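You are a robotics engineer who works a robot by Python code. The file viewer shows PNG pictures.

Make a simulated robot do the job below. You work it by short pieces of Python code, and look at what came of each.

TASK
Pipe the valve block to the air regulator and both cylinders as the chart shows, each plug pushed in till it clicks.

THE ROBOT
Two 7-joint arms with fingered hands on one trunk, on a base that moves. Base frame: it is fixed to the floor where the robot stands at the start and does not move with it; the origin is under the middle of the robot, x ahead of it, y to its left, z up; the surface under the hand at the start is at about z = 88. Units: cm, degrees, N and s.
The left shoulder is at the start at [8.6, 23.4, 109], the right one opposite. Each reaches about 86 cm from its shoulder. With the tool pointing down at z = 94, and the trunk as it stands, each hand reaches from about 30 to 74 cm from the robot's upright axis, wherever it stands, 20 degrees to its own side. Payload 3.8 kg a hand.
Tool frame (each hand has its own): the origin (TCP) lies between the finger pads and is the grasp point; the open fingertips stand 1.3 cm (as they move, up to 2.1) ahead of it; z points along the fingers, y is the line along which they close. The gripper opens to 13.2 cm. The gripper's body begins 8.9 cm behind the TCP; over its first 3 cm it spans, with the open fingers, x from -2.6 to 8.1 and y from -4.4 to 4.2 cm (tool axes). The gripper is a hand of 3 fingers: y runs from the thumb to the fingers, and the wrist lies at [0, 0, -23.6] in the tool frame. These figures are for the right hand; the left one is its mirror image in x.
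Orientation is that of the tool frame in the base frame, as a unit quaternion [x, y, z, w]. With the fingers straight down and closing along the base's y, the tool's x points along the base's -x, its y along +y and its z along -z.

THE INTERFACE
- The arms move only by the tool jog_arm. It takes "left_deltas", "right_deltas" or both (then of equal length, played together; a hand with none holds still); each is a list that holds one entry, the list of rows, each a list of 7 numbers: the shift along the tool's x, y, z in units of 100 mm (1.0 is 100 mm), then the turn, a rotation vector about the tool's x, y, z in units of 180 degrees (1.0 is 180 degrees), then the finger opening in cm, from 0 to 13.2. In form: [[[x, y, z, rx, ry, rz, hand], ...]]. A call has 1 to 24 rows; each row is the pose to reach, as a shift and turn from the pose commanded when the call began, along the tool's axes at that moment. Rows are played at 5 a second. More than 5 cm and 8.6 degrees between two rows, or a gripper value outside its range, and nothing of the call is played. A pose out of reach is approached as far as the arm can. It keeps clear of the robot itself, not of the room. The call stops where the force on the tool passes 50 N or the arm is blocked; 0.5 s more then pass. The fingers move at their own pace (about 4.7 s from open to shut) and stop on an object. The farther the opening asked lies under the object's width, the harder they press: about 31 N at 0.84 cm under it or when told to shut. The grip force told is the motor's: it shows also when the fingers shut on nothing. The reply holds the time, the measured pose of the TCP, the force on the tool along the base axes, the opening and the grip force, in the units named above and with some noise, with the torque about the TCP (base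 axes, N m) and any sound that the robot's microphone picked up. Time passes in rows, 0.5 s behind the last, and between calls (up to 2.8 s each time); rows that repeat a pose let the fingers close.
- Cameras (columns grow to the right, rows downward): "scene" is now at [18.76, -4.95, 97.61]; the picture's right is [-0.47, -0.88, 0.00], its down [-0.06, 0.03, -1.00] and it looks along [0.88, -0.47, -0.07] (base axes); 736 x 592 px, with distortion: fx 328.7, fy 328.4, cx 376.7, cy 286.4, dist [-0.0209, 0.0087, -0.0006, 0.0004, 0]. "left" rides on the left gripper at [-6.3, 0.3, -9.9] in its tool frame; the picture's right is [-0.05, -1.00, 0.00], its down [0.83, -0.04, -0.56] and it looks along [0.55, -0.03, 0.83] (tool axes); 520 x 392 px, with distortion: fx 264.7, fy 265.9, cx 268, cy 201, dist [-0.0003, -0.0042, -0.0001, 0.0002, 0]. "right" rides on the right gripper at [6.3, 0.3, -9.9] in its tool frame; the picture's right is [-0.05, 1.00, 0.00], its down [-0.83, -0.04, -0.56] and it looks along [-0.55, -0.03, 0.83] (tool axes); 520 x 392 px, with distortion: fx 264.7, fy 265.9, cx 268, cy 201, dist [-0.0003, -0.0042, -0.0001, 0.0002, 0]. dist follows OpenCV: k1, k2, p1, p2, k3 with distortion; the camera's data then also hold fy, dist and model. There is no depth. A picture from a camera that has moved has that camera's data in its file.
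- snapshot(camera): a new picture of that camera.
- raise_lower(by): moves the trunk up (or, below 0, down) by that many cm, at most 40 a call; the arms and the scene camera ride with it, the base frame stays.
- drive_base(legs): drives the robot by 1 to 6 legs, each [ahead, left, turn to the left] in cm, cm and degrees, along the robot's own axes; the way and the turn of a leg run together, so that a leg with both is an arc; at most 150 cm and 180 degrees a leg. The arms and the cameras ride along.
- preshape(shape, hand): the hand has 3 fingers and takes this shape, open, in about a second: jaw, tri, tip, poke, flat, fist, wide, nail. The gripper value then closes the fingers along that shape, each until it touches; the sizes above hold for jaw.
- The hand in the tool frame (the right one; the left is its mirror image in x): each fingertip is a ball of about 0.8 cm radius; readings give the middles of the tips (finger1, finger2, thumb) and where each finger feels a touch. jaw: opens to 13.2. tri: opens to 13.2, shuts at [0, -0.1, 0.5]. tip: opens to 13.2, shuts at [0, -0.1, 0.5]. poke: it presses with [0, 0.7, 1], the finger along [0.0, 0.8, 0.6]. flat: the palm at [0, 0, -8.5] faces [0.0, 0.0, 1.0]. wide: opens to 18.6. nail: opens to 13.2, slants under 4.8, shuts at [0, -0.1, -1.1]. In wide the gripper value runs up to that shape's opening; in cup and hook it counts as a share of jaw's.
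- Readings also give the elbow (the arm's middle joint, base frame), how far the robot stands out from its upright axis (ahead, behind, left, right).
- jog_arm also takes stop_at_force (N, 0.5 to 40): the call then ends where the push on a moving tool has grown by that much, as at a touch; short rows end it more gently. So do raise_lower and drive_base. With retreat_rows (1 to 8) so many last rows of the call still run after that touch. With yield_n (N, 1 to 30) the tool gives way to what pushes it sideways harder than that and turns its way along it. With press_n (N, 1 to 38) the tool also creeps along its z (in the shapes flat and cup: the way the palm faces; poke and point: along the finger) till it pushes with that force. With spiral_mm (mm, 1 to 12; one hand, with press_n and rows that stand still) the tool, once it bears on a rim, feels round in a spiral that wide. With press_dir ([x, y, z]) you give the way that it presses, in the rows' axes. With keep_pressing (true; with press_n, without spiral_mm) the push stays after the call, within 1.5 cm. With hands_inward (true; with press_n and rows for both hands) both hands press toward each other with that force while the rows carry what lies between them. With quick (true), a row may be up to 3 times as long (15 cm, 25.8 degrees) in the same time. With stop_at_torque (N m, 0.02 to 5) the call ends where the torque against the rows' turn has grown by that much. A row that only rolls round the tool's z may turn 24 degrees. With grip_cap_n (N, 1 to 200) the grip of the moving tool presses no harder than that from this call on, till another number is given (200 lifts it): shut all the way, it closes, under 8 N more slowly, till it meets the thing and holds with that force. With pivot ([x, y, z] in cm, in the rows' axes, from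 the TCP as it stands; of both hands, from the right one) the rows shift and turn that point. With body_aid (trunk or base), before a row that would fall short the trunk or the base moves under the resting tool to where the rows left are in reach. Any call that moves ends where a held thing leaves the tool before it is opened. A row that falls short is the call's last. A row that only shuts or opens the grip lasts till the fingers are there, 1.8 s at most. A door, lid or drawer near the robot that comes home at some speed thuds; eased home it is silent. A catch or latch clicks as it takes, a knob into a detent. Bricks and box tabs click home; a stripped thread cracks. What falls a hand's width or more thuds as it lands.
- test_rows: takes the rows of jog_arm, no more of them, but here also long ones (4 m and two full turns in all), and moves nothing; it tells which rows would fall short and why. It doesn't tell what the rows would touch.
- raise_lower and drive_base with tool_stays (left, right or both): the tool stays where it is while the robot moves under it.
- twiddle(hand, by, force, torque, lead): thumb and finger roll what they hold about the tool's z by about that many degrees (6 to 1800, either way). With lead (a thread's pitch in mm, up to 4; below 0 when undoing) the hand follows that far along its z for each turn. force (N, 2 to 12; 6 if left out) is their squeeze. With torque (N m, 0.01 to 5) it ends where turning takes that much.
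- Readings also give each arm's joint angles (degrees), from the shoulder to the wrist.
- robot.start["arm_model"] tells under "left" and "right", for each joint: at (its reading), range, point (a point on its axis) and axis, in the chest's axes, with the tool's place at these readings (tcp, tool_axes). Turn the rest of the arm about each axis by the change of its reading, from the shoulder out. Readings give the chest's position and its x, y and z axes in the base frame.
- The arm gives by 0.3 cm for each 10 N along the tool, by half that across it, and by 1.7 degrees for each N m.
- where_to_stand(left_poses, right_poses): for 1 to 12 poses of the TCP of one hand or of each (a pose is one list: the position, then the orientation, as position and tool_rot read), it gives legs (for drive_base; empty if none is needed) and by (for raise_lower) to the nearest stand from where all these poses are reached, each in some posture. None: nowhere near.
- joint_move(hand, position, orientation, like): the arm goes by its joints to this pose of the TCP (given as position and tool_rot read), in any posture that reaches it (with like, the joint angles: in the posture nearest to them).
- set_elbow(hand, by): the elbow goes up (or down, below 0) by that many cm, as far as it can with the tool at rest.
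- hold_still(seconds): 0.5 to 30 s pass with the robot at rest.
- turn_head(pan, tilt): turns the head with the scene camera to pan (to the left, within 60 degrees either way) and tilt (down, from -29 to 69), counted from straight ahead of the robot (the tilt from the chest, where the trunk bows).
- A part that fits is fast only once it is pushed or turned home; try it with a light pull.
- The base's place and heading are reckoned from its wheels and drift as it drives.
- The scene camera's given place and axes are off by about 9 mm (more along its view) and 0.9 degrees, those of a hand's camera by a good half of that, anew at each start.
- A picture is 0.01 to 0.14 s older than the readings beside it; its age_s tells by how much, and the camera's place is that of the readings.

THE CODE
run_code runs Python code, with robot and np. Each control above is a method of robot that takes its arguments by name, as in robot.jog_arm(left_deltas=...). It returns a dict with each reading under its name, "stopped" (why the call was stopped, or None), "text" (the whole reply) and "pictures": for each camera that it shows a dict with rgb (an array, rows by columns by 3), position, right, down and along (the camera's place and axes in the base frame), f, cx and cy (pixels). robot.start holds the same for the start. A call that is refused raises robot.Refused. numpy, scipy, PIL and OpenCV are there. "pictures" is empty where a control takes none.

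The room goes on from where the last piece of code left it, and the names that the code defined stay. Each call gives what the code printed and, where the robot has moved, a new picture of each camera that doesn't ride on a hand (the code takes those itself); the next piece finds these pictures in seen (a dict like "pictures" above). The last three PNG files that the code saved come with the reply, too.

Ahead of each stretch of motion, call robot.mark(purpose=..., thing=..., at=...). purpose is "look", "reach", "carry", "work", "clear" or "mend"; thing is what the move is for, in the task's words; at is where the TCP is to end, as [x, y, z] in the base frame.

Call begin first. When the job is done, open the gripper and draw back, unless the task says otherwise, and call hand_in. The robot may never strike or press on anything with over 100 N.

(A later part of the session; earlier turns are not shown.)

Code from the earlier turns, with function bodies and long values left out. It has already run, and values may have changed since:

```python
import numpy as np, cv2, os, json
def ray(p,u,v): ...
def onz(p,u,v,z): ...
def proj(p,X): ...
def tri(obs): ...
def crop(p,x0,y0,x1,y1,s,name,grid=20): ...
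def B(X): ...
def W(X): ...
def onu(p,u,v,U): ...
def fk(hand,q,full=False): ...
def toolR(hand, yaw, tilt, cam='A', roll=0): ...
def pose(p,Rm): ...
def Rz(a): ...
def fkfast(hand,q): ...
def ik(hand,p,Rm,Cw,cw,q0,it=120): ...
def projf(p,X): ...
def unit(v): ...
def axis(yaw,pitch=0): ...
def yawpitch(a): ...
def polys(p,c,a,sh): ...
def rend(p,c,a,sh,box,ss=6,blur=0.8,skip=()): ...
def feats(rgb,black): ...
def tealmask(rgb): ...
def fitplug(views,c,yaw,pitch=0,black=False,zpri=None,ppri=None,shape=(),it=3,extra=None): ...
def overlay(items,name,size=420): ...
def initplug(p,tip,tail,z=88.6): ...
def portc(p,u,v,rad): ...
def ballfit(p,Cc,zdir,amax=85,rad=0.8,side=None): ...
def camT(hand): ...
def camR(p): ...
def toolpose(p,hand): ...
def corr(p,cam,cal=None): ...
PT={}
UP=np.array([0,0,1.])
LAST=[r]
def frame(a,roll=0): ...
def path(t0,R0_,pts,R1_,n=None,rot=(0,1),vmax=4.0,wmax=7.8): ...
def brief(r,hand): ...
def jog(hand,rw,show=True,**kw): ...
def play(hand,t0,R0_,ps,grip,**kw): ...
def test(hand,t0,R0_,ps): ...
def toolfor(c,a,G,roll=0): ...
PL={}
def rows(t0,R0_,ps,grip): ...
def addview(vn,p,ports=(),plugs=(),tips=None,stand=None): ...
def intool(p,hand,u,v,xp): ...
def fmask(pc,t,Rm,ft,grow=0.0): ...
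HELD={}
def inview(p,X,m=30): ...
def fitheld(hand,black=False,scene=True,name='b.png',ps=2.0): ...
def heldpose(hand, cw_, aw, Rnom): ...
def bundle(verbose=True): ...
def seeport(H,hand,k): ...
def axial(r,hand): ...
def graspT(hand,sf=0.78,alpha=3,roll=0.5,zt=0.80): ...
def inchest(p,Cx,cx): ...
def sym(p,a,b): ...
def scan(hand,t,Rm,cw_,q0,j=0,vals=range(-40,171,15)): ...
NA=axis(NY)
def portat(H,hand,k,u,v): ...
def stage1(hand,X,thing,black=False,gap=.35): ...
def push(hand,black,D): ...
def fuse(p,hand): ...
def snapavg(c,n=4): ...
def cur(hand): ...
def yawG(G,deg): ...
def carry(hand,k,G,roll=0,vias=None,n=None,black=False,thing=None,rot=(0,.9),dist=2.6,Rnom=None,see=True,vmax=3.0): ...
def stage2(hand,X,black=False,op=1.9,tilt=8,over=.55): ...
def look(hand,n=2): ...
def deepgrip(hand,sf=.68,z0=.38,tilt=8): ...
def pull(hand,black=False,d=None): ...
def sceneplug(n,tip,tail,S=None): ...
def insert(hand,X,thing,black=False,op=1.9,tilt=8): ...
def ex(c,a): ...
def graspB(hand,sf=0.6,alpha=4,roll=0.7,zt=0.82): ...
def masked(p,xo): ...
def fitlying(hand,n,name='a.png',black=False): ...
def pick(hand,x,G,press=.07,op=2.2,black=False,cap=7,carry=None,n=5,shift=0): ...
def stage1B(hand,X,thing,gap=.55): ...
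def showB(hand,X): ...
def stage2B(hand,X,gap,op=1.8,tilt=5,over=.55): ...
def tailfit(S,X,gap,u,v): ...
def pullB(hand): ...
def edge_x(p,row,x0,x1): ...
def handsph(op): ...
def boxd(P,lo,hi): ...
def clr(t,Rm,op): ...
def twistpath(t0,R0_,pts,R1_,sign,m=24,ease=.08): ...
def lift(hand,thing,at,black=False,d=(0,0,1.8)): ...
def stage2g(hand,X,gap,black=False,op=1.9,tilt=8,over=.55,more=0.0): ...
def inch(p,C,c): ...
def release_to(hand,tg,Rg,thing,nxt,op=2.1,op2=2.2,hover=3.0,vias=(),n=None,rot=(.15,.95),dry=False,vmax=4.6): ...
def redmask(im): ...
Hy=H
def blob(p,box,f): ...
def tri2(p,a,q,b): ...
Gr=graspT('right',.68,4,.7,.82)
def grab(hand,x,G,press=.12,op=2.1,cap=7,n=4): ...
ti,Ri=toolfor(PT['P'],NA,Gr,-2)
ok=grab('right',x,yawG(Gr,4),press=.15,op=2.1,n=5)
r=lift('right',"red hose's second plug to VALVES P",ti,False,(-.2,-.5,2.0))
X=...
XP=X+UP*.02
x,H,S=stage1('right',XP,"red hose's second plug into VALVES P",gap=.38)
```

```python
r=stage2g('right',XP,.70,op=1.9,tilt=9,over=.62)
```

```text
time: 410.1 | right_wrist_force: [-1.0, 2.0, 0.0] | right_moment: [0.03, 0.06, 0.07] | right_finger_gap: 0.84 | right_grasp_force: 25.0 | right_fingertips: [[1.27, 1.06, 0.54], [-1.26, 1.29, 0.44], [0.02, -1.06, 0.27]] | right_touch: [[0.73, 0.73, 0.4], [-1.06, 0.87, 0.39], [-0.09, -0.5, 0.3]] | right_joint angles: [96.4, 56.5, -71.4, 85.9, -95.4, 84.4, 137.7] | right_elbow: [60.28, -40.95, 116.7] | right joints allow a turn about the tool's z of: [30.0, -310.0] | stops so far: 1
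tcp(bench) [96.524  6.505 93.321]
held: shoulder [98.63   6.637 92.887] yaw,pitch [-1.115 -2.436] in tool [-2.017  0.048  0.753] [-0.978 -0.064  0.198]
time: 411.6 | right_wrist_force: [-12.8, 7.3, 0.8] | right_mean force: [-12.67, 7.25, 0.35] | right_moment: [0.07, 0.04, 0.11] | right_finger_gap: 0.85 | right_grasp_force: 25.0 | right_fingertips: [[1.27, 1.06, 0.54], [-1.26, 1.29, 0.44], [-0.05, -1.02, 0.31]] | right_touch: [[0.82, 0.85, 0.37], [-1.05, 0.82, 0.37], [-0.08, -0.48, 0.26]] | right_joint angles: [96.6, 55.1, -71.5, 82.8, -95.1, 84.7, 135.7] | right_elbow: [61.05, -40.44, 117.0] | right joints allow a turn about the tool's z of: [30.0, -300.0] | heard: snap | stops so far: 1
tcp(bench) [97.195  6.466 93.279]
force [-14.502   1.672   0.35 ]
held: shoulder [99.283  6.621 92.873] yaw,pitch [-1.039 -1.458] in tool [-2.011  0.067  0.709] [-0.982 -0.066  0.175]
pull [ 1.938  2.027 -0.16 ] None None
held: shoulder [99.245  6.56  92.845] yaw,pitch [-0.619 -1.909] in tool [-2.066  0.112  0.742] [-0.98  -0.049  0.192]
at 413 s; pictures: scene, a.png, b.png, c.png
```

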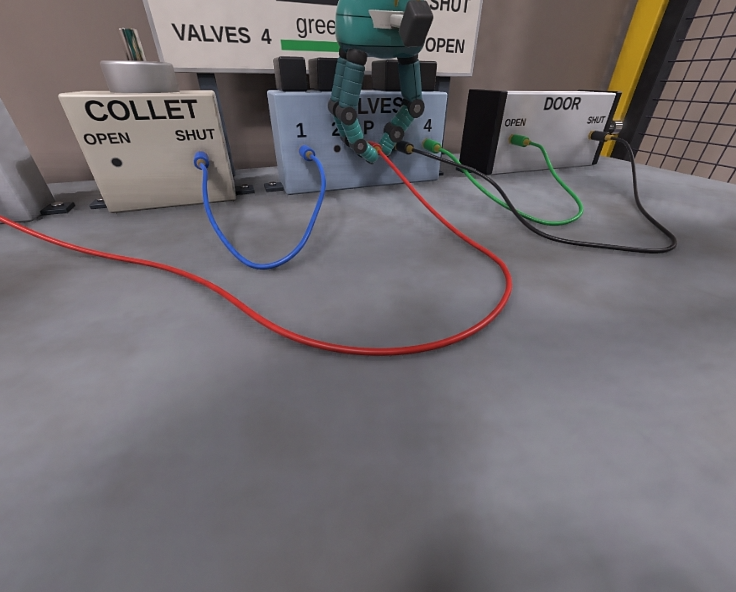

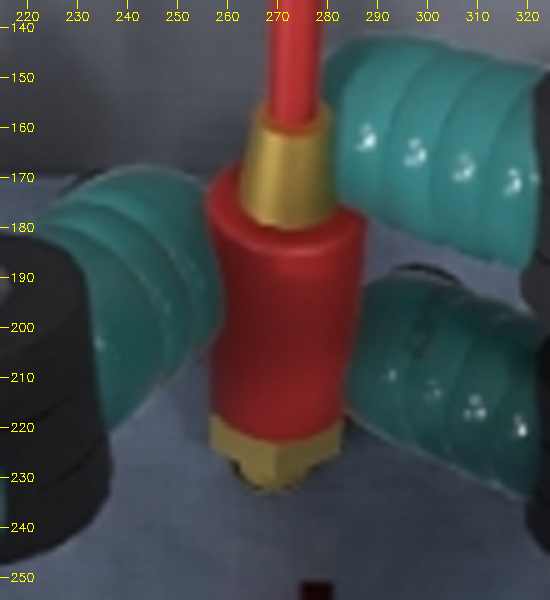

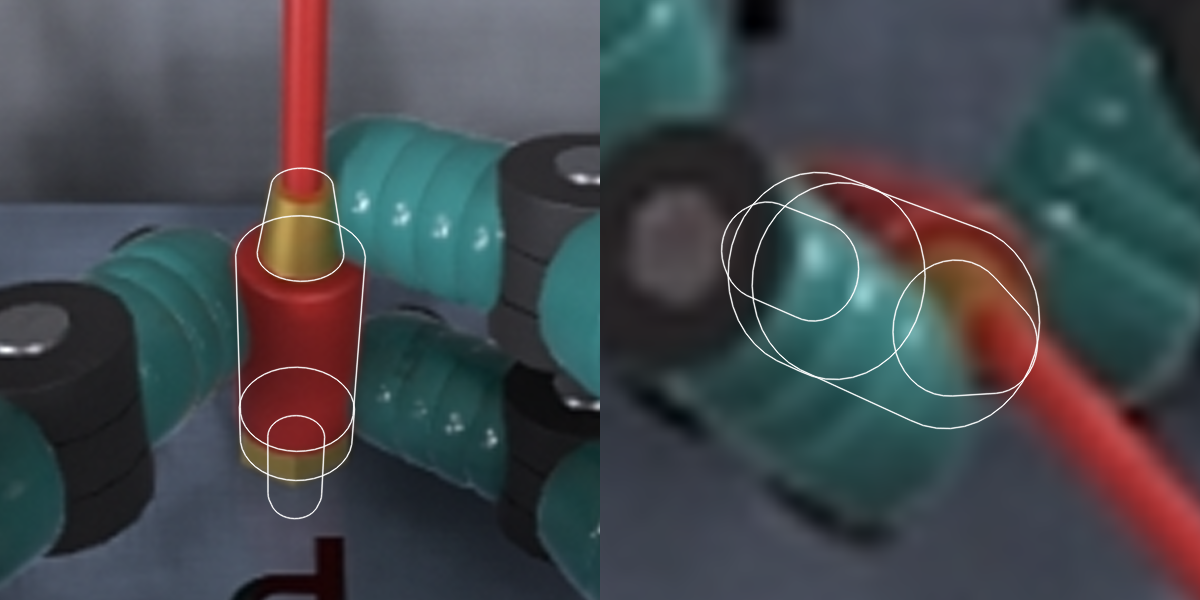

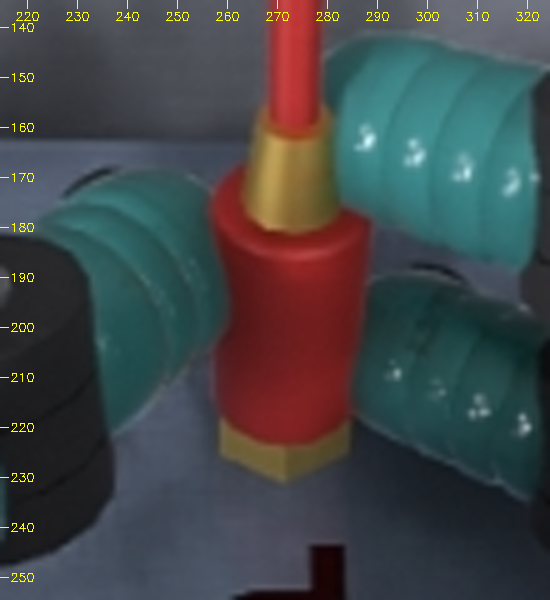

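```python
Hyc=corr(Hy,'right');c,yw=initplug(Hyc,(158,91),(51,45),88.64)
xy=fitplug([Hyc],c,yw,zpri=(88.64,.002),ppri=(0,.1),it=4);print(B(c),yw,B(xy[:3]),xy[3:],'old',B(PL['y2'][:3]),PL['y2'][3],B(PL['y1'][:3]),PL['y1'][3]);overlay([(Hyc,xy)],'a.png',500)
print('y1 tip',B(onz(Hyc,180,5,88.64)))
t0,R0_=cur('right')
for nm,c,yw in [('y2',xy[:3],xy[3]),('y1',W([58.5,-10,88.64]),170),('y1',W([59,-8.5,88.64]),130)]:
    tg,Rg=toolfor(c,axis(yw),yawG(Gr,4));print(nm,B(tg),test('right',t0,R0_,path(t0,R0_,[t0+UP*4-NA*4,tg+UP*3],Rg,n=22,wmax=12)+[(tg,Rg)]).split('\n')[0])
```

```text
[64.051 -8.08  88.64 ] 92.26460196225378 [64.096 -8.025 88.641] [91.395 -0.172] old [64.147 -7.867 88.63 ] 90.5 [60.125 -7.925 88.631] 90.5
y1 tip [60.116 -6.748 88.64 ]
y2 [64.103 -9.927 89.459] every row is in reach
y1 [ 60.366 -10.37   89.459] every row is in reach
y1 [60.192 -9.983 89.459] every row is in reach
at 413 s; pictures: scene, a.png
```

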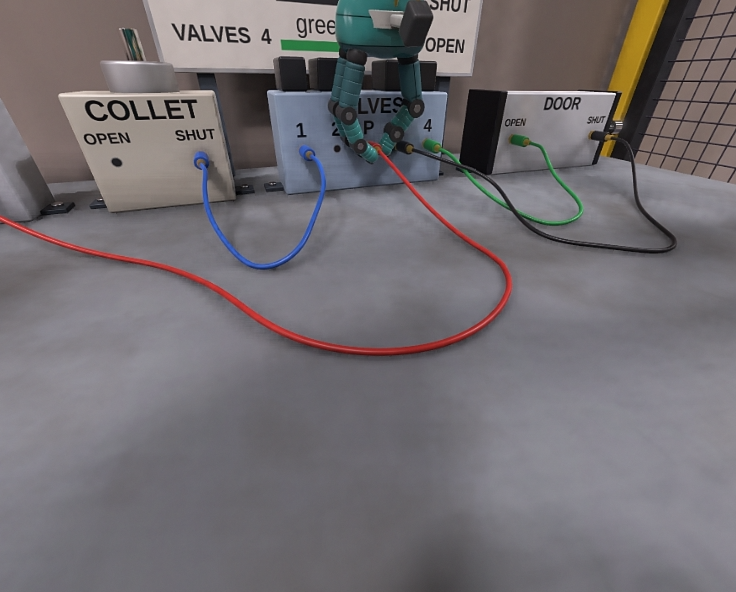

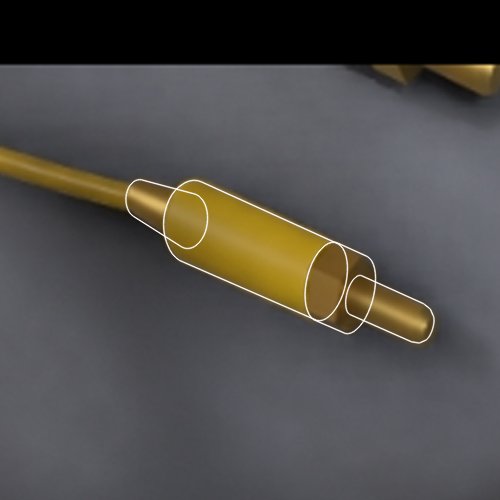

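```python
PL['y2']=xy;tg,Rg=toolfor(xy[:3],axis(xy[3]),yawG(Gr,3))
r=release_to('right',tg,Rg,"red hose's plug in VALVES P","yellow hose's first plug",op=1.9,op2=1.9,hover=2.7,vias=[(76,-3.5,96)],n=17)
x=fitlying('right','y2')
```

```text
18 every row is in reach
opened 1.95 None
time: 417.8 | right_wrist_force: [0.2, 0.5, 0.0] | right_moment: [0.05, 0.03, 0.0] | right_finger_gap: 1.86 | right_grasp_force: 0.2 | right_fingertips: [[1.25, 1.8, 0.5], [-1.24, 1.74, 0.52], [0.02, -1.89, 0.39]] | right_joint angles: [75.2, 120.8, -71.2, 143.1, -78.0, 64.5, 35.7] | right_elbow: [27.58, -41.77, 127.51] | right joints allow a turn about the tool's z of: [130.0, -200.0] | stops so far: 1
tcp(bench) [64.111 -9.881 92.334]
y2 [64.13  -8.036 88.64 ] [91.412  0.031] moved [ 0.034 -0.011 -0.   ] 0.0
at 418 s; pictures: scene, a.png, b.png
```

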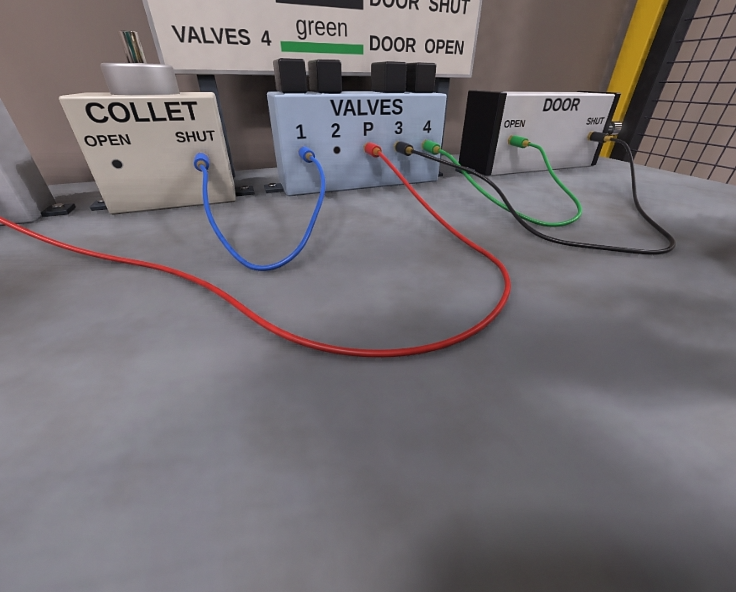

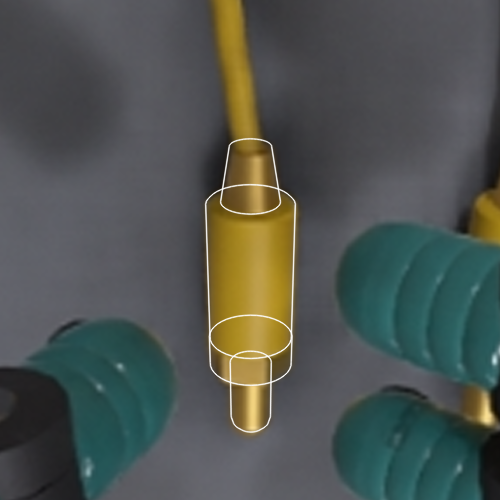

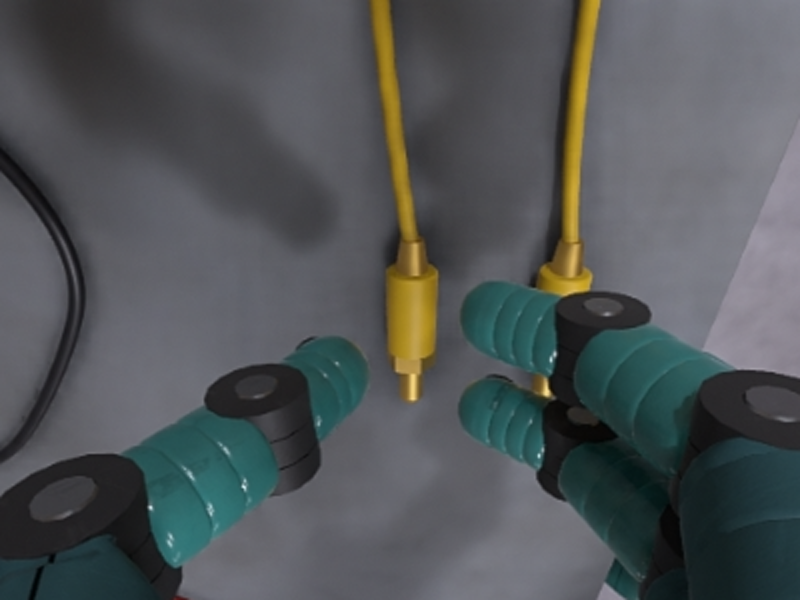

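```python
ti,Ri=toolfor(PT['2'],NA,Gr,4)
xs=x.copy();xs[:3]+=W([.05,0,0])
ok=grab('right',xs,yawG(Gr,3),press=.12,op=1.9,n=5)
if ok: r=lift('right',"yellow hose's first plug to VALVES 2",ti,False,(.6,.2,2.0))
else: crop(snapavg('right',2),170,70,370,240,4,'a.png')
crop(snapavg('right',1),0,0,520,392,2,'c.png',40)
```

```text
aim [64.187 -9.939 89.339]
time: 420.7 | right_wrist_force: [-1.9, 0.8, 5.3] | right_mean force: [-2.03, 0.63, 6.31] | right_moment: [-0.05, 0.05, -0.03] | right_finger_gap: 0.83 | right_grasp_force: 7.2 | right_fingertips: [[1.16, 1.21, 0.52], [-1.26, 1.18, 0.44], [0.01, -1.13, 0.35]] | right_touch: [[1.43, 0.88, 1.1], [-1.12, 0.61, 0.66], [-0.14, -0.66, 0.61]] | right_joint angles: [71.3, 117.8, -73.4, 142.7, -84.0, 61.1, 37.8] | right_elbow: [28.78, -42.72, 126.62] | right joints allow a turn about the tool's z of: [130.0, -210.0] | stops so far: 1
tcp(bench) [ 64.058 -10.066  89.432]
span 2.3249999999999997 [-2.114 -0.221  6.31 ]
time: 421.8 | right_wrist_force: [0.3, 0.2, 0.0] | right_moment: [0.0, -0.02, -0.01] | right_finger_gap: 0.83 | right_grasp_force: 6.4 | right_fingertips: [[1.16, 1.21, 0.52], [-1.21, 1.04, 0.51], [0.01, -1.13, 0.35]] | right_touch: [[0.96, 0.6, 0.64], [-1.17, 0.65, 0.68], [-0.11, -0.57, 0.56]] | right_joint angles: [73.4, 118.4, -70.7, 142.2, -80.1, 64.1, 36.9] | right_elbow: [28.57, -42.71, 126.79] | right joints allow a turn about the tool's z of: [130.0, -210.0] | stops so far: 1
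tcp(bench) [64.728 -9.744 91.304]
held: shoulder [64.767 -7.697 90.488] yaw,pitch [87.641  0.641] in tool [-1.978 -0.22   0.947] [-0.991 -0.122  0.053]
at 422 s; pictures: scene, b.png, a.png, c.png
```

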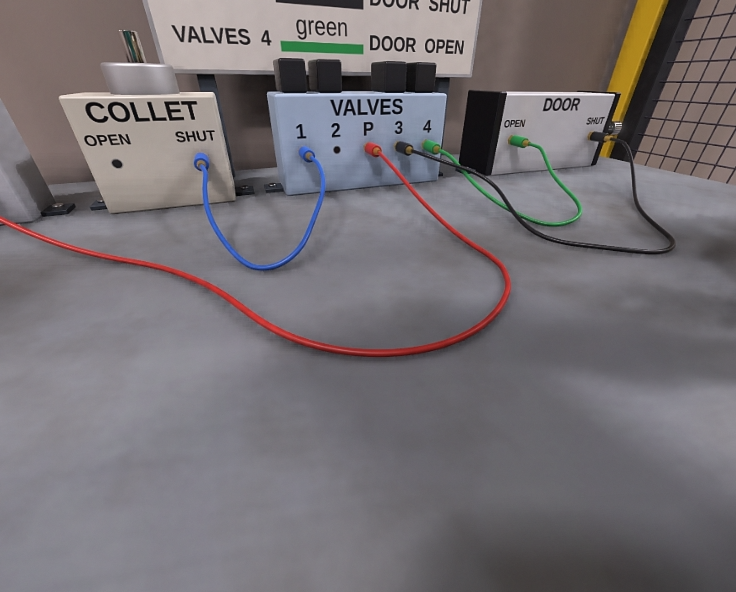

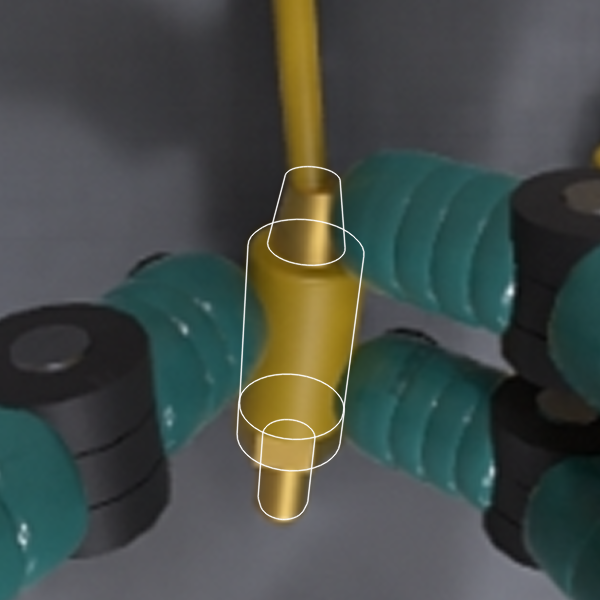

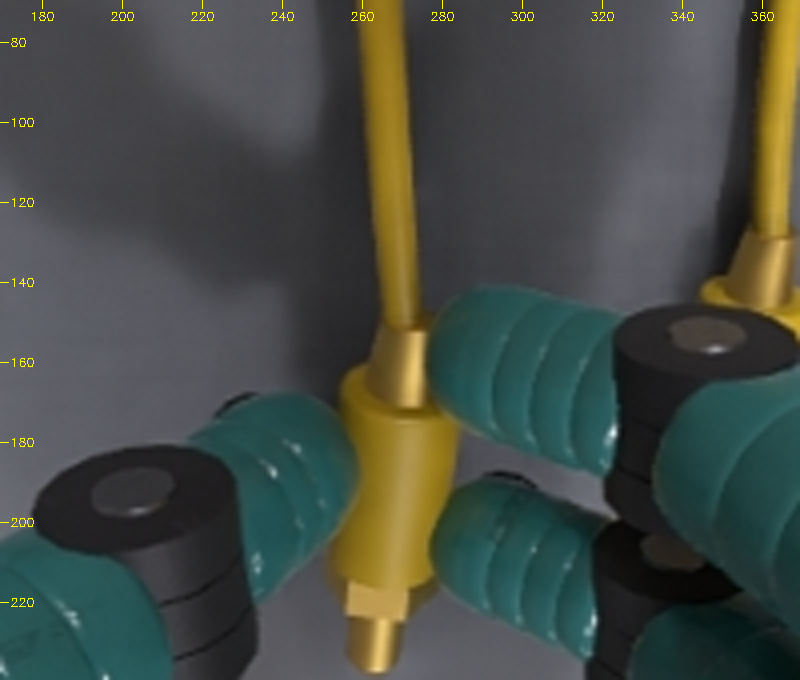

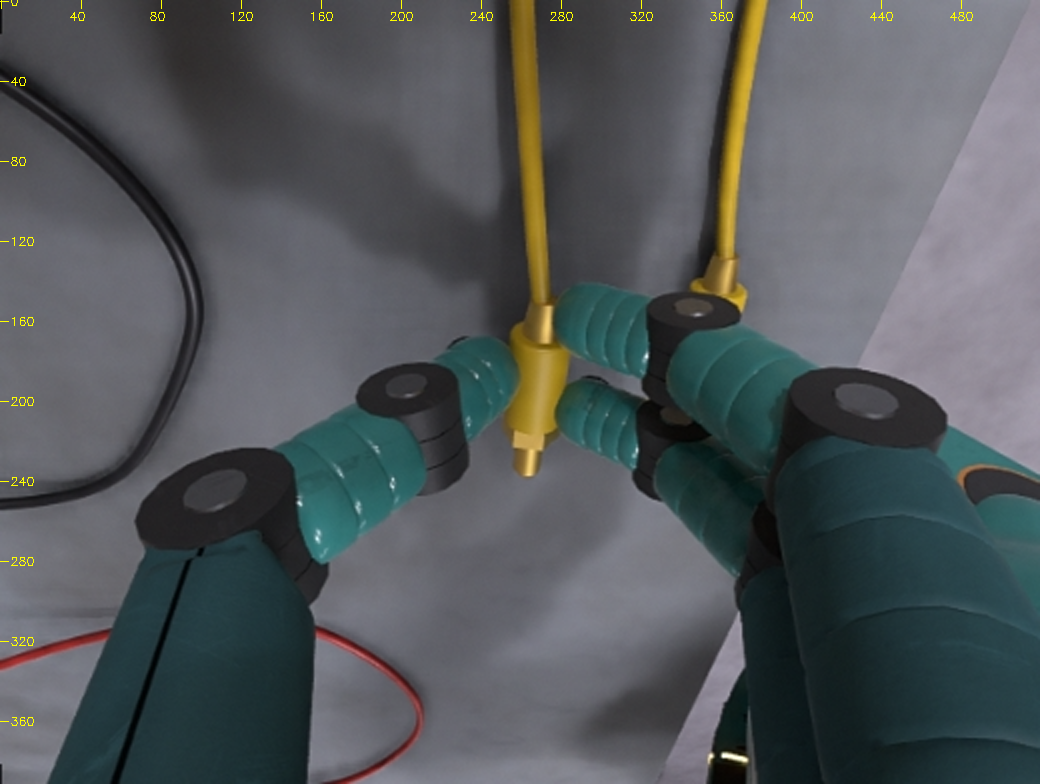

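```python
H,X=carry('right','2',Gr,4,[(72,-2,94.6),(82,8,95.3),(89.5,10.5,94.4)],n=22,thing="yellow hose's first plug to VALVES 2",rot=(0,.85))
```

```text
22 every row is in reach
time: 426.6 | right_wrist_force: [-0.6, -0.2, 0.2] | right_moment: [-0.05, 0.01, -0.01] | right_finger_gap: 0.82 | right_grasp_force: 7.0 | right_fingertips: [[1.16, 1.21, 0.52], [-1.21, 1.04, 0.51], [0.01, -1.13, 0.35]] | right_touch: [[0.98, 0.59, 0.63], [-1.12, 0.58, 0.78], [-0.09, -0.53, 0.6]] | right_joint angles: [95.9, 54.2, -68.7, 84.7, -88.1, 85.3, 133.7] | right_elbow: [60.79, -40.13, 116.74] | right joints allow a turn about the tool's z of: [40.0, -300.0] | stops so far: 1
tcp(bench) [94.344 10.452 93.971]
aim [94.459 10.472 93.834]
held: shoulder [96.415 10.559 93.136] yaw,pitch [0.28  0.121] in tool [-2.004 -0.225  0.964] [-0.991 -0.12   0.058]
port 2 px 261.3 249.3 r 6.2 seen at [99.052 10.564 92.95 ] off [-0.045 -0.008 -0.05 ]
at 427 s; pictures: scene, b.png, a.png
```

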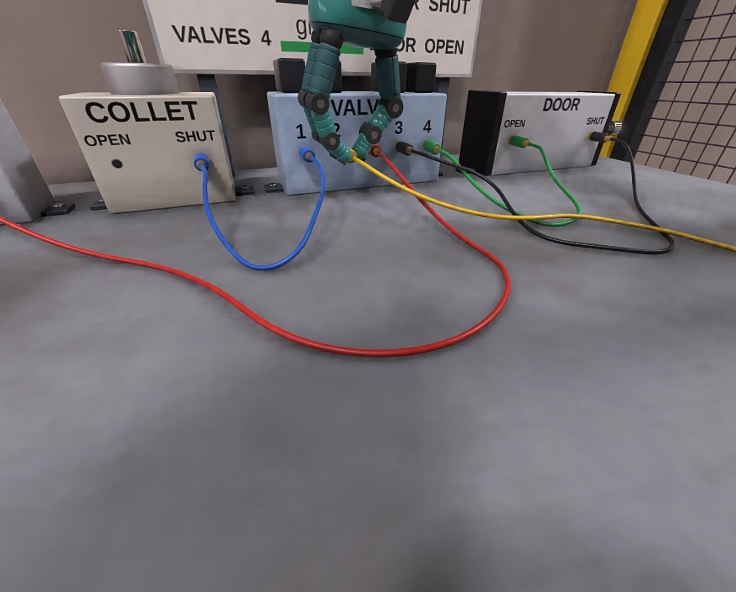

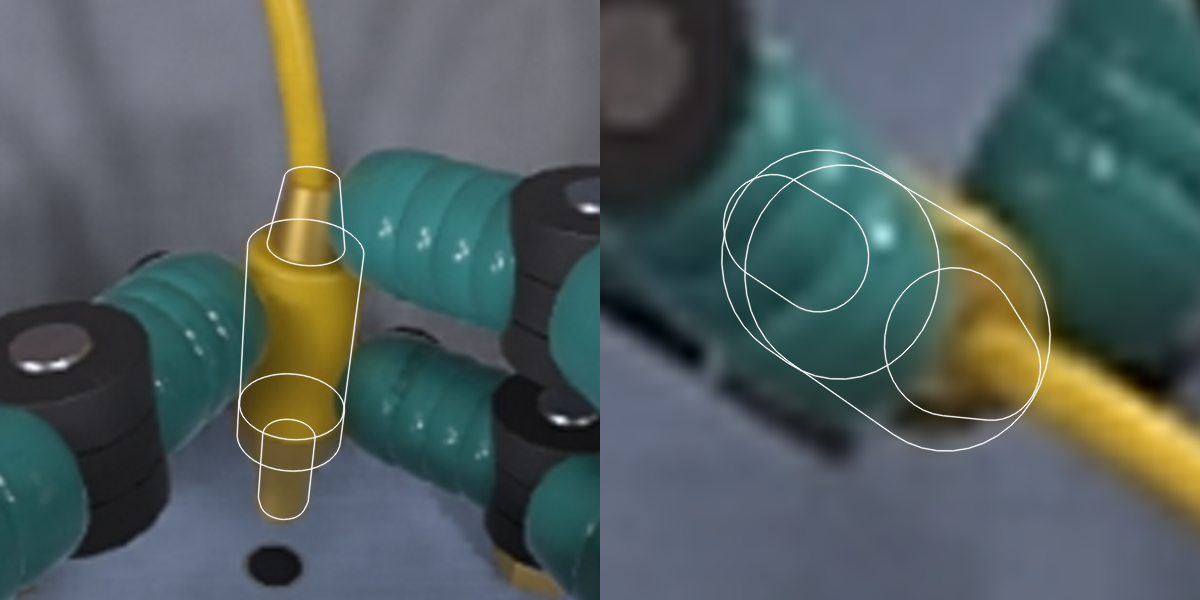

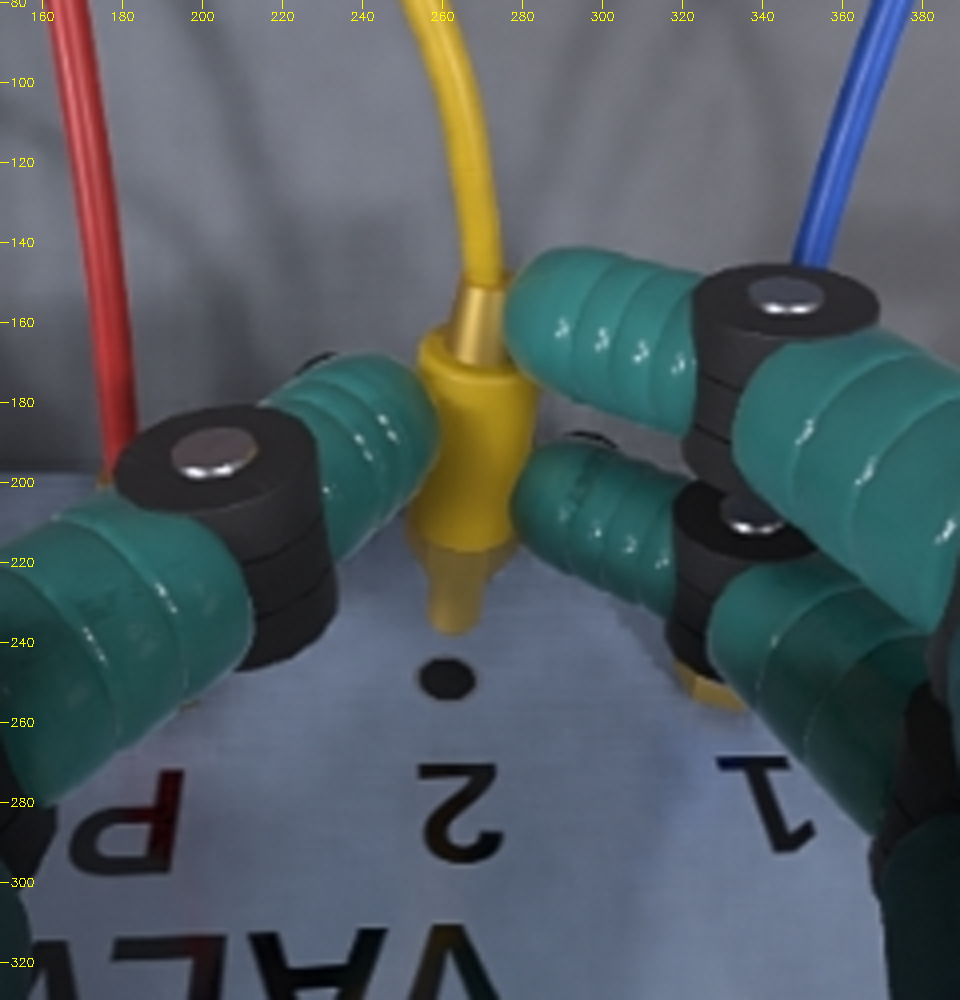

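```python
X2=X+UP*.02
x,H,S=stage1('right',X2,"yellow hose's first plug into VALVES 2",gap=.36)
```

```text
time: 428.6 | right_wrist_force: [-3.9, 1.8, -0.4] | right_moment: [0.02, 0.01, 0.04] | right_finger_gap: 0.82 | right_grasp_force: 6.8 | right_fingertips: [[1.16, 1.21, 0.52], [-1.2, 1.26, 0.51], [0.01, -1.13, 0.35]] | right_touch: [[0.97, 0.62, 0.54], [-1.02, 0.54, 0.78], [-0.12, -0.56, 0.58]] | right_joint angles: [96.8, 50.9, -69.2, 77.3, -88.4, 85.9, 130.1] | right_elbow: [62.52, -38.91, 116.18] | right joints allow a turn about the tool's z of: [40.0, -300.0] | stops so far: 1
tcp(bench) [96.552 10.473 93.789]
force [-4.294  0.118 -0.4  ]
held: shoulder [98.52  10.626 92.796] yaw,pitch [ 1.439 -4.227] in tool [-1.906 -0.162  1.107] [-0.987 -0.1    0.129]
gap to face 0.5317129578518968
at 429 s; pictures: scene, b.png, a.png
```

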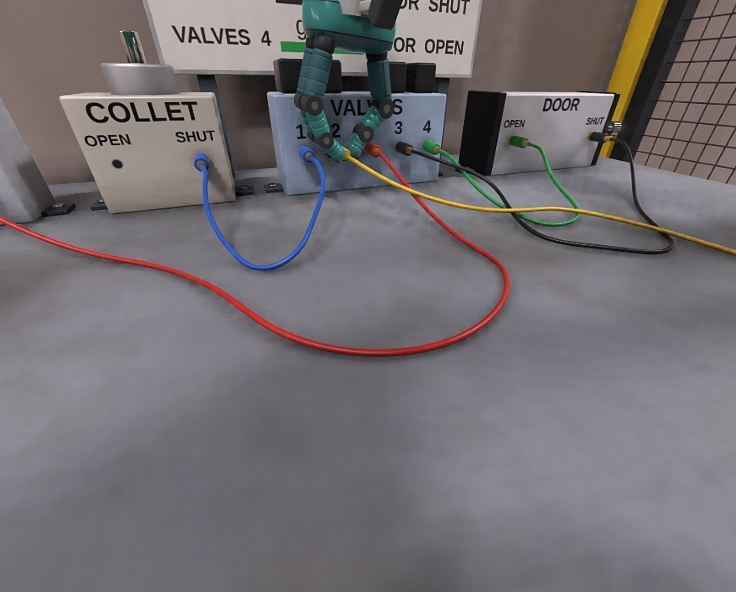

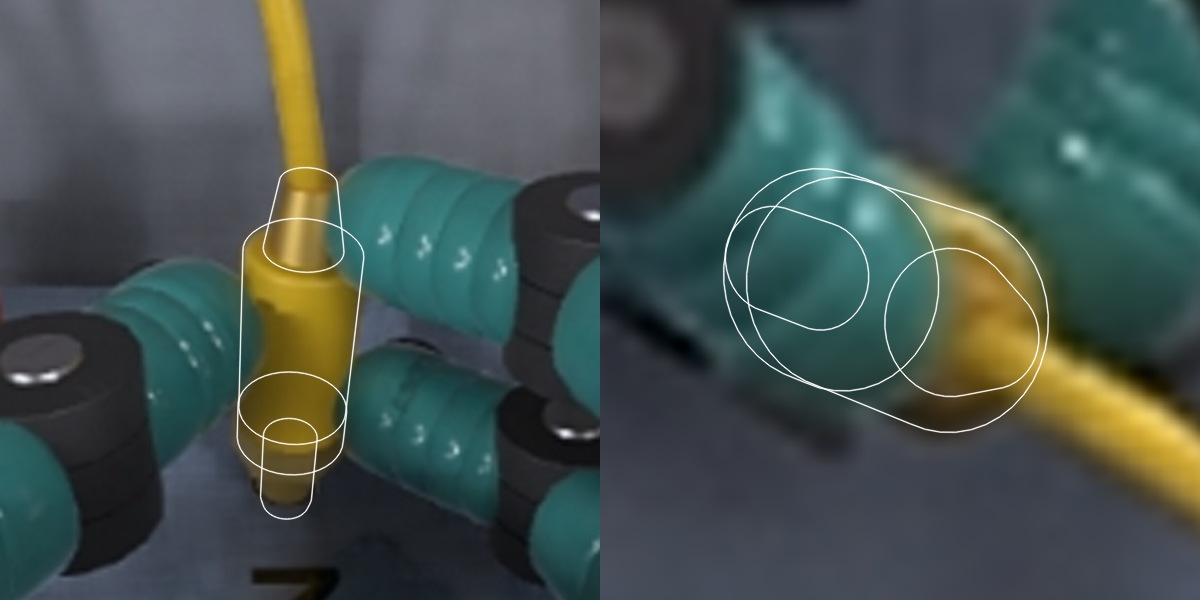

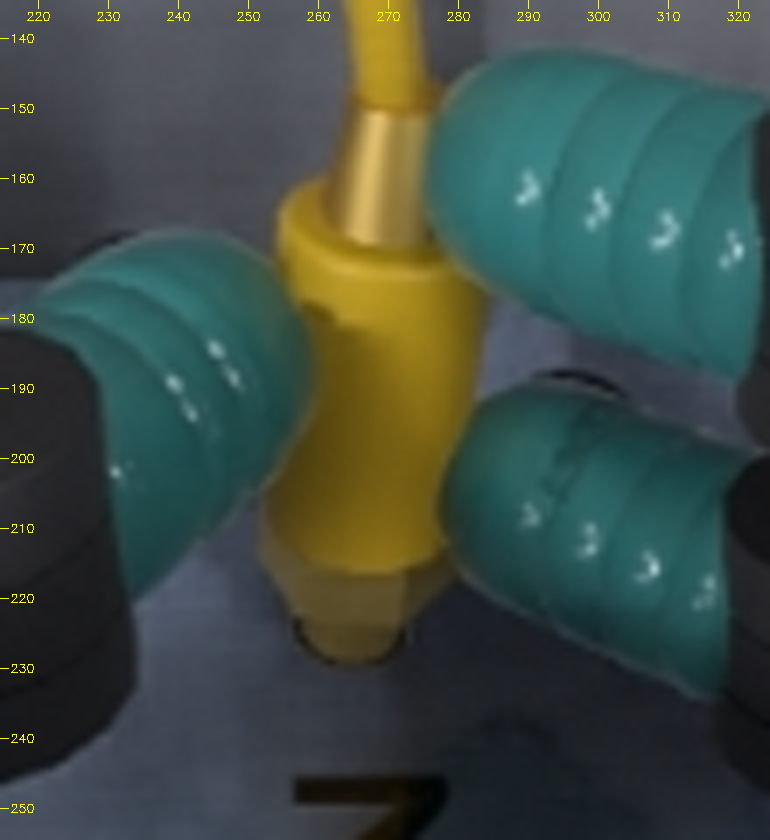

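```python
HELD['right']=(np.array([-1.96,-.19,1.0]),unit([-.991,-.11,.07]))
r=stage2g('right',X2,.62,op=1.8,tilt=9,over=.68)
```

```text
time: 432.0 | right_wrist_force: [-0.7, 0.0, 0.0] | right_moment: [0.03, 0.02, 0.07] | right_finger_gap: 0.97 | right_grasp_force: 25.1 | right_fingertips: [[1.24, 1.1, 0.55], [-1.2, 1.26, 0.51], [0.05, -1.09, 0.32]] | right_touch: [[0.74, 0.65, 0.37], [-1.13, 0.66, 0.43], [0.06, -0.6, 0.28]] | right_joint angles: [96.1, 54.2, -70.8, 85.4, -92.7, 80.2, 140.0] | right_elbow: [60.94, -40.16, 116.77] | right joints allow a turn about the tool's z of: [30.0, -310.0] | stops so far: 1
tcp(bench) [96.503 10.532 93.276]
held: shoulder [98.555 10.624 92.75 ] yaw,pitch [-0.768 -5.305] in tool [-1.941 -0.03   0.851] [-0.967 -0.059  0.248]
time: 433.6 | right_wrist_force: [-14.2, 5.6, 0.7] | right_mean force: [-14.64, 5.64, 0.04] | right_moment: [-0.01, -0.01, 0.06] | right_finger_gap: 0.99 | right_grasp_force: 24.7 | right_fingertips: [[1.24, 1.1, 0.55], [-1.2, 1.26, 0.51], [0.05, -1.09, 0.32]] | right_touch: [[0.76, 0.81, 0.47], [-1.1, 0.72, 0.36], [-0.13, -0.65, 0.23]] | right_joint angles: [96.4, 52.8, -70.8, 82.0, -92.3, 80.6, 137.8] | right_elbow: [61.82, -39.41, 116.59] | right joints allow a turn about the tool's z of: [30.0, -310.0] | heard: snap | stops so far: 1
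tcp(bench) [97.272 10.542 93.197]
force [-15.678  -0.583   0.04 ]
held: shoulder [99.26  10.678 92.564] yaw,pitch [-0.2   -8.247] in tool [-1.87   0.001  0.934] [-0.955 -0.057  0.29 ]
pull [2.97  0.381 0.   ] None None
held: shoulder [99.211 10.686 92.579] yaw,pitch [ 0.031 -8.86 ] in tool [-1.918  0.018  0.974] [-0.949 -0.05   0.312]
at 435 s; pictures: scene, a.png, b.png, c.png
```

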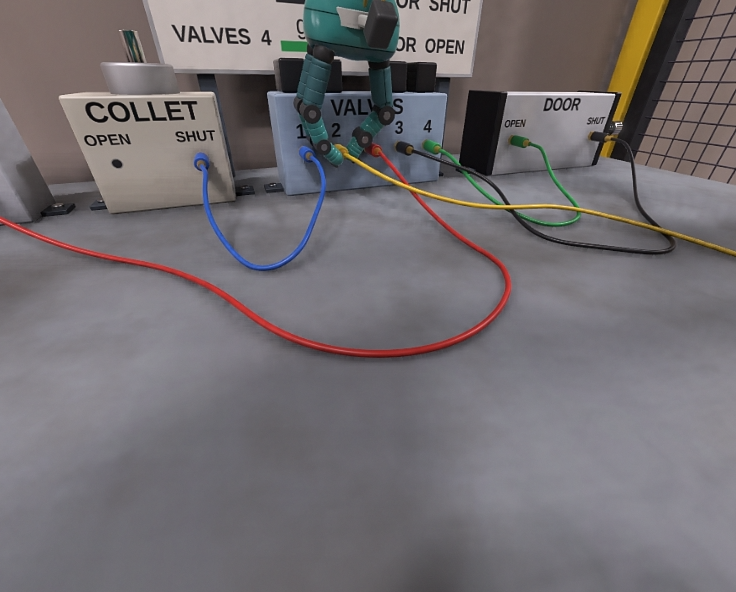

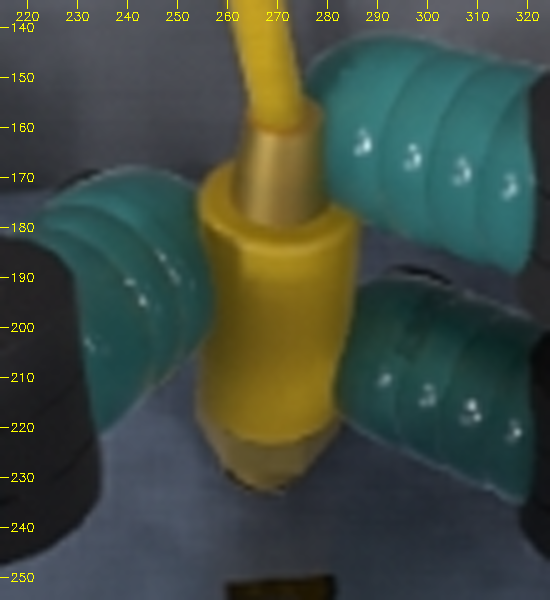

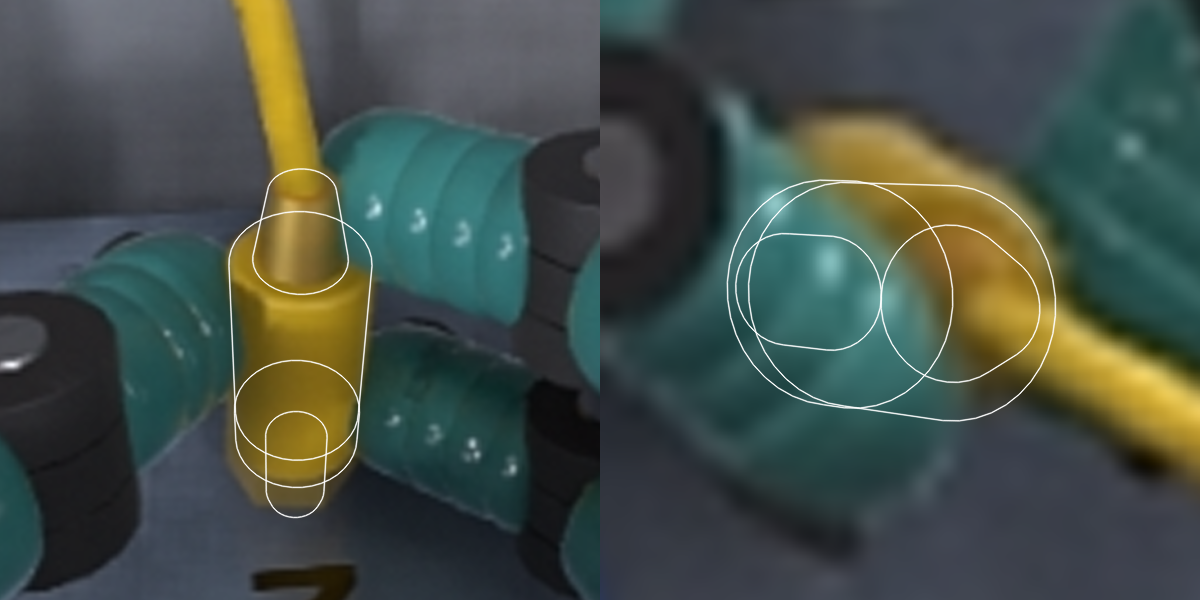

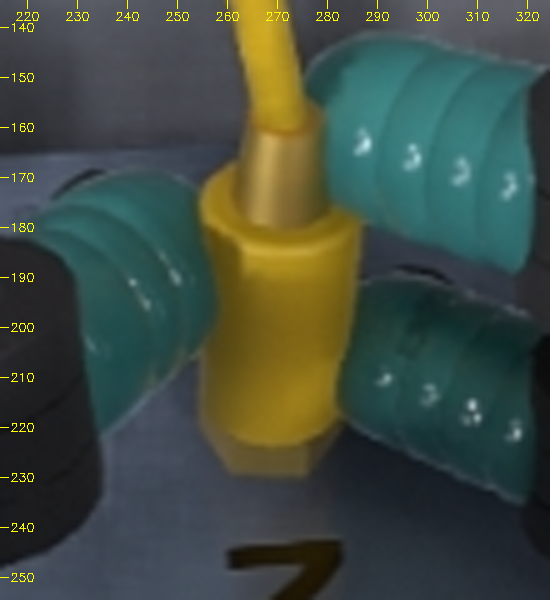

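```python
robot.mark(purpose="look",thing="yellow hose's second plug",at=[float(v) for v in cur('right')[0]])
r=robot.turn_head(pan=-45,tilt=28);LAST[0]=r;print(r['text'][-100:])
S=snapavg('scene',3);crop(S,0,0,736,592,2,'a.png',40)
```

```text
19], [0.4004, 0.9164, 0.0], [0.2583, -0.1128, 0.9594]]
head pan, tilt: [-45.1, 28.0]
stops so far: 1
at 436 s; pictures: scene, a.png
```

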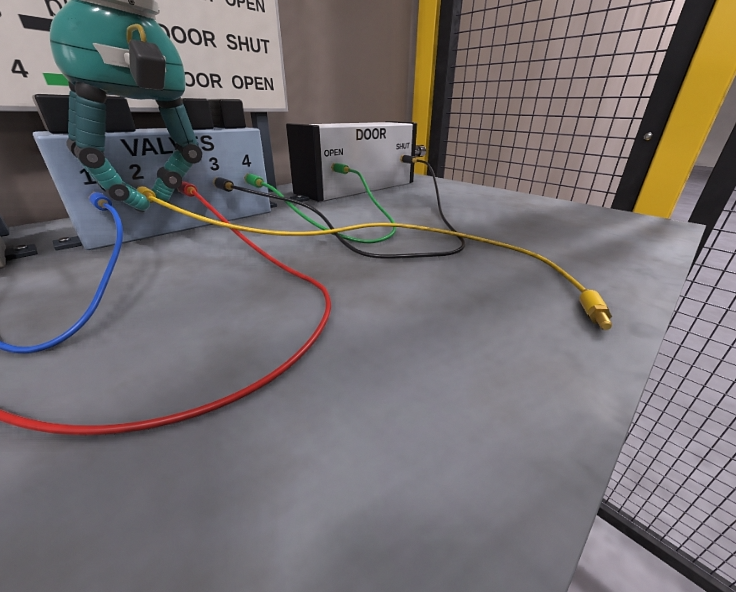

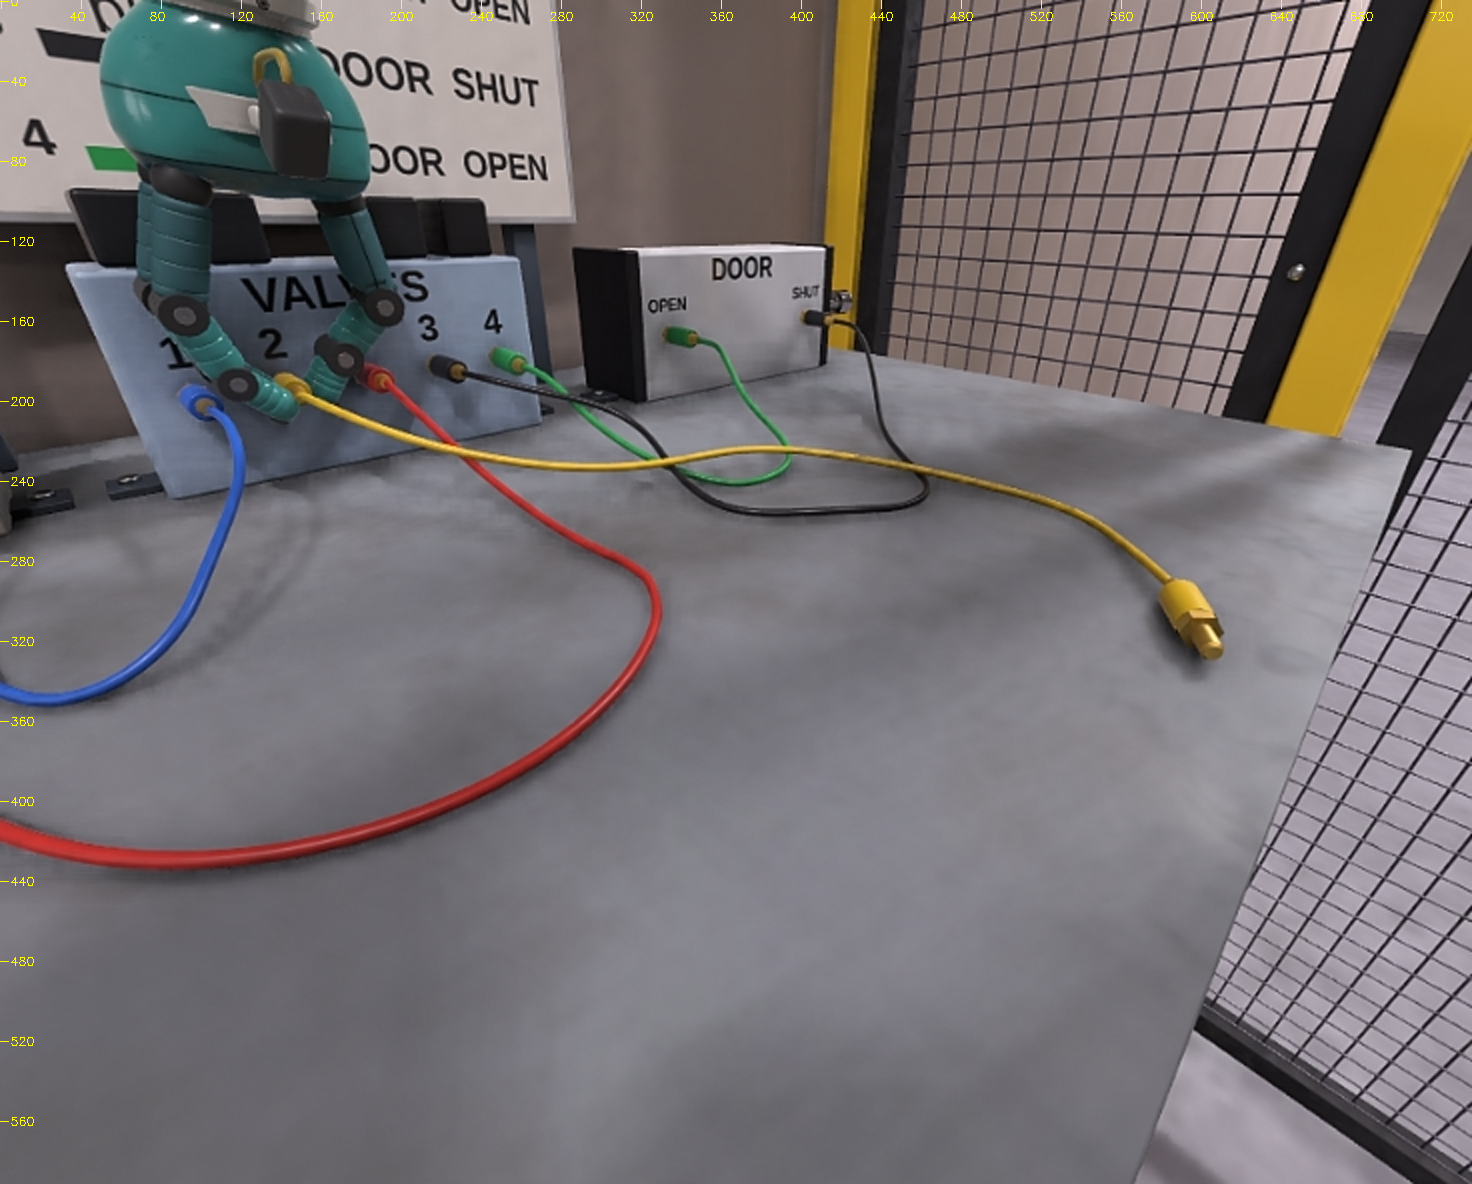

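```python
x=sceneplug('y1',(606,324),(585,290),S)
tg,Rg=toolfor(x[:3],axis(x[3]),yawG(Gr,3))
r=release_to('right',tg,Rg,"yellow hose's plug in VALVES 2","yellow hose's second plug",op=1.8,op2=2.2,hover=2.7,vias=[(74,-3,98)],n=18)
if r: x=fitlying('right','y1')
```

```text
y1 [58.739 -6.871 88.64 ] [120.779   0.12 ]
23 right hand would fall short: row 22, 23 (row 22: joint 4 at its end (1 is at the shoulder); short by 0.8 cm and 0.0 degrees; the last pose is in reach with the trunk moved by -20.0 cm; with body_aid the robot looks for a place from which the rows are in reach)
at 436 s; pictures: scene, c.png
```

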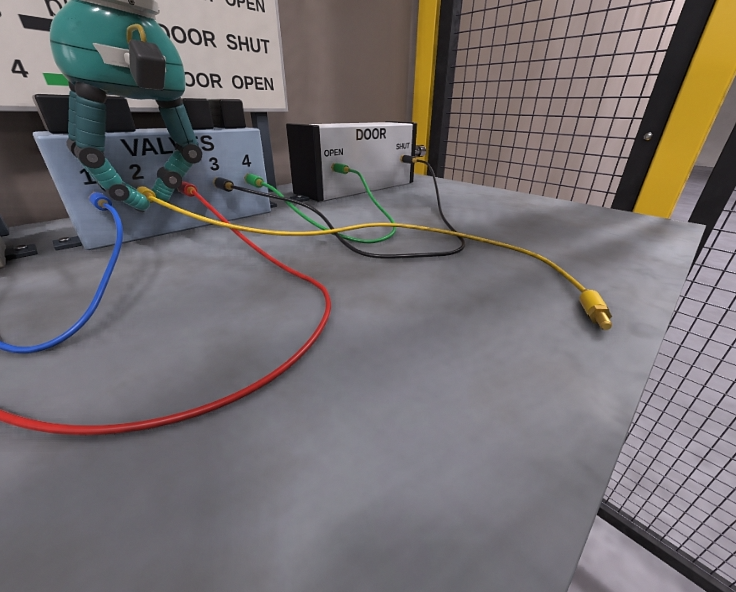

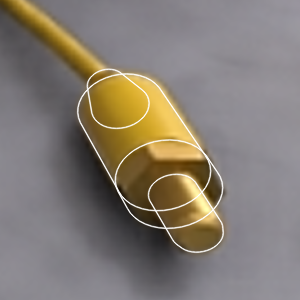

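```python
t0,R0_=cur('right');x=PL['y1']
for al,ro,off in [(4,.7,0),(5,1.8,0),(5,1.8,-.5),(6,2,0),(6,2,-.5),(6,2,-1)]:
    G=graspT('right',.66,al,ro,.82);tg,Rg=toolfor(x[:3],axis(x[3]),yawG(G,3));tg=tg+W([.85,-.5,0])*off
    hv=tg+UP*2.7+W([1.0,-.7,0])
    ps=path(t0,R0_,[t0+UP*4-NA*4,W([74,-4,98]),hv],Rg,n=20,rot=(.15,.95),wmax=12)
    print(al,ro,off,len(ps),test('right',t0,R0_,ps+[(tg+UP*1.4,Rg),(tg-UP*.15,Rg)]).split('\n')[0][:130])
```

```text
4 0.7 0 20 right hand would fall short: row 21, 22 (row 21: joint 1, 4 at its end (1 is at the shoulder); short by 0.9 cm and 0.0 degrees; th
5 1.8 0 20 every row is in reach
5 1.8 -0.5 20 right hand would fall short: row 21, 22 (row 21: joint 1, 4 at its end (1 is at the shoulder); short by 0.8 cm and 0.0 degrees; th
6 2 0 20 every row is in reach
6 2 -0.5 20 right hand would fall short: row 21 (row 21: joint 4 at its end (1 is at the shoulder); short by 0.5 cm and 0.0 degrees; another p
6 2 -1 20 right hand would fall short: row 21, 22 (row 21: joint 1, 4 at its end (1 is at the shoulder); short by 0.9 cm and 0.0 degrees; th
at 436 s; pictures: scene
```

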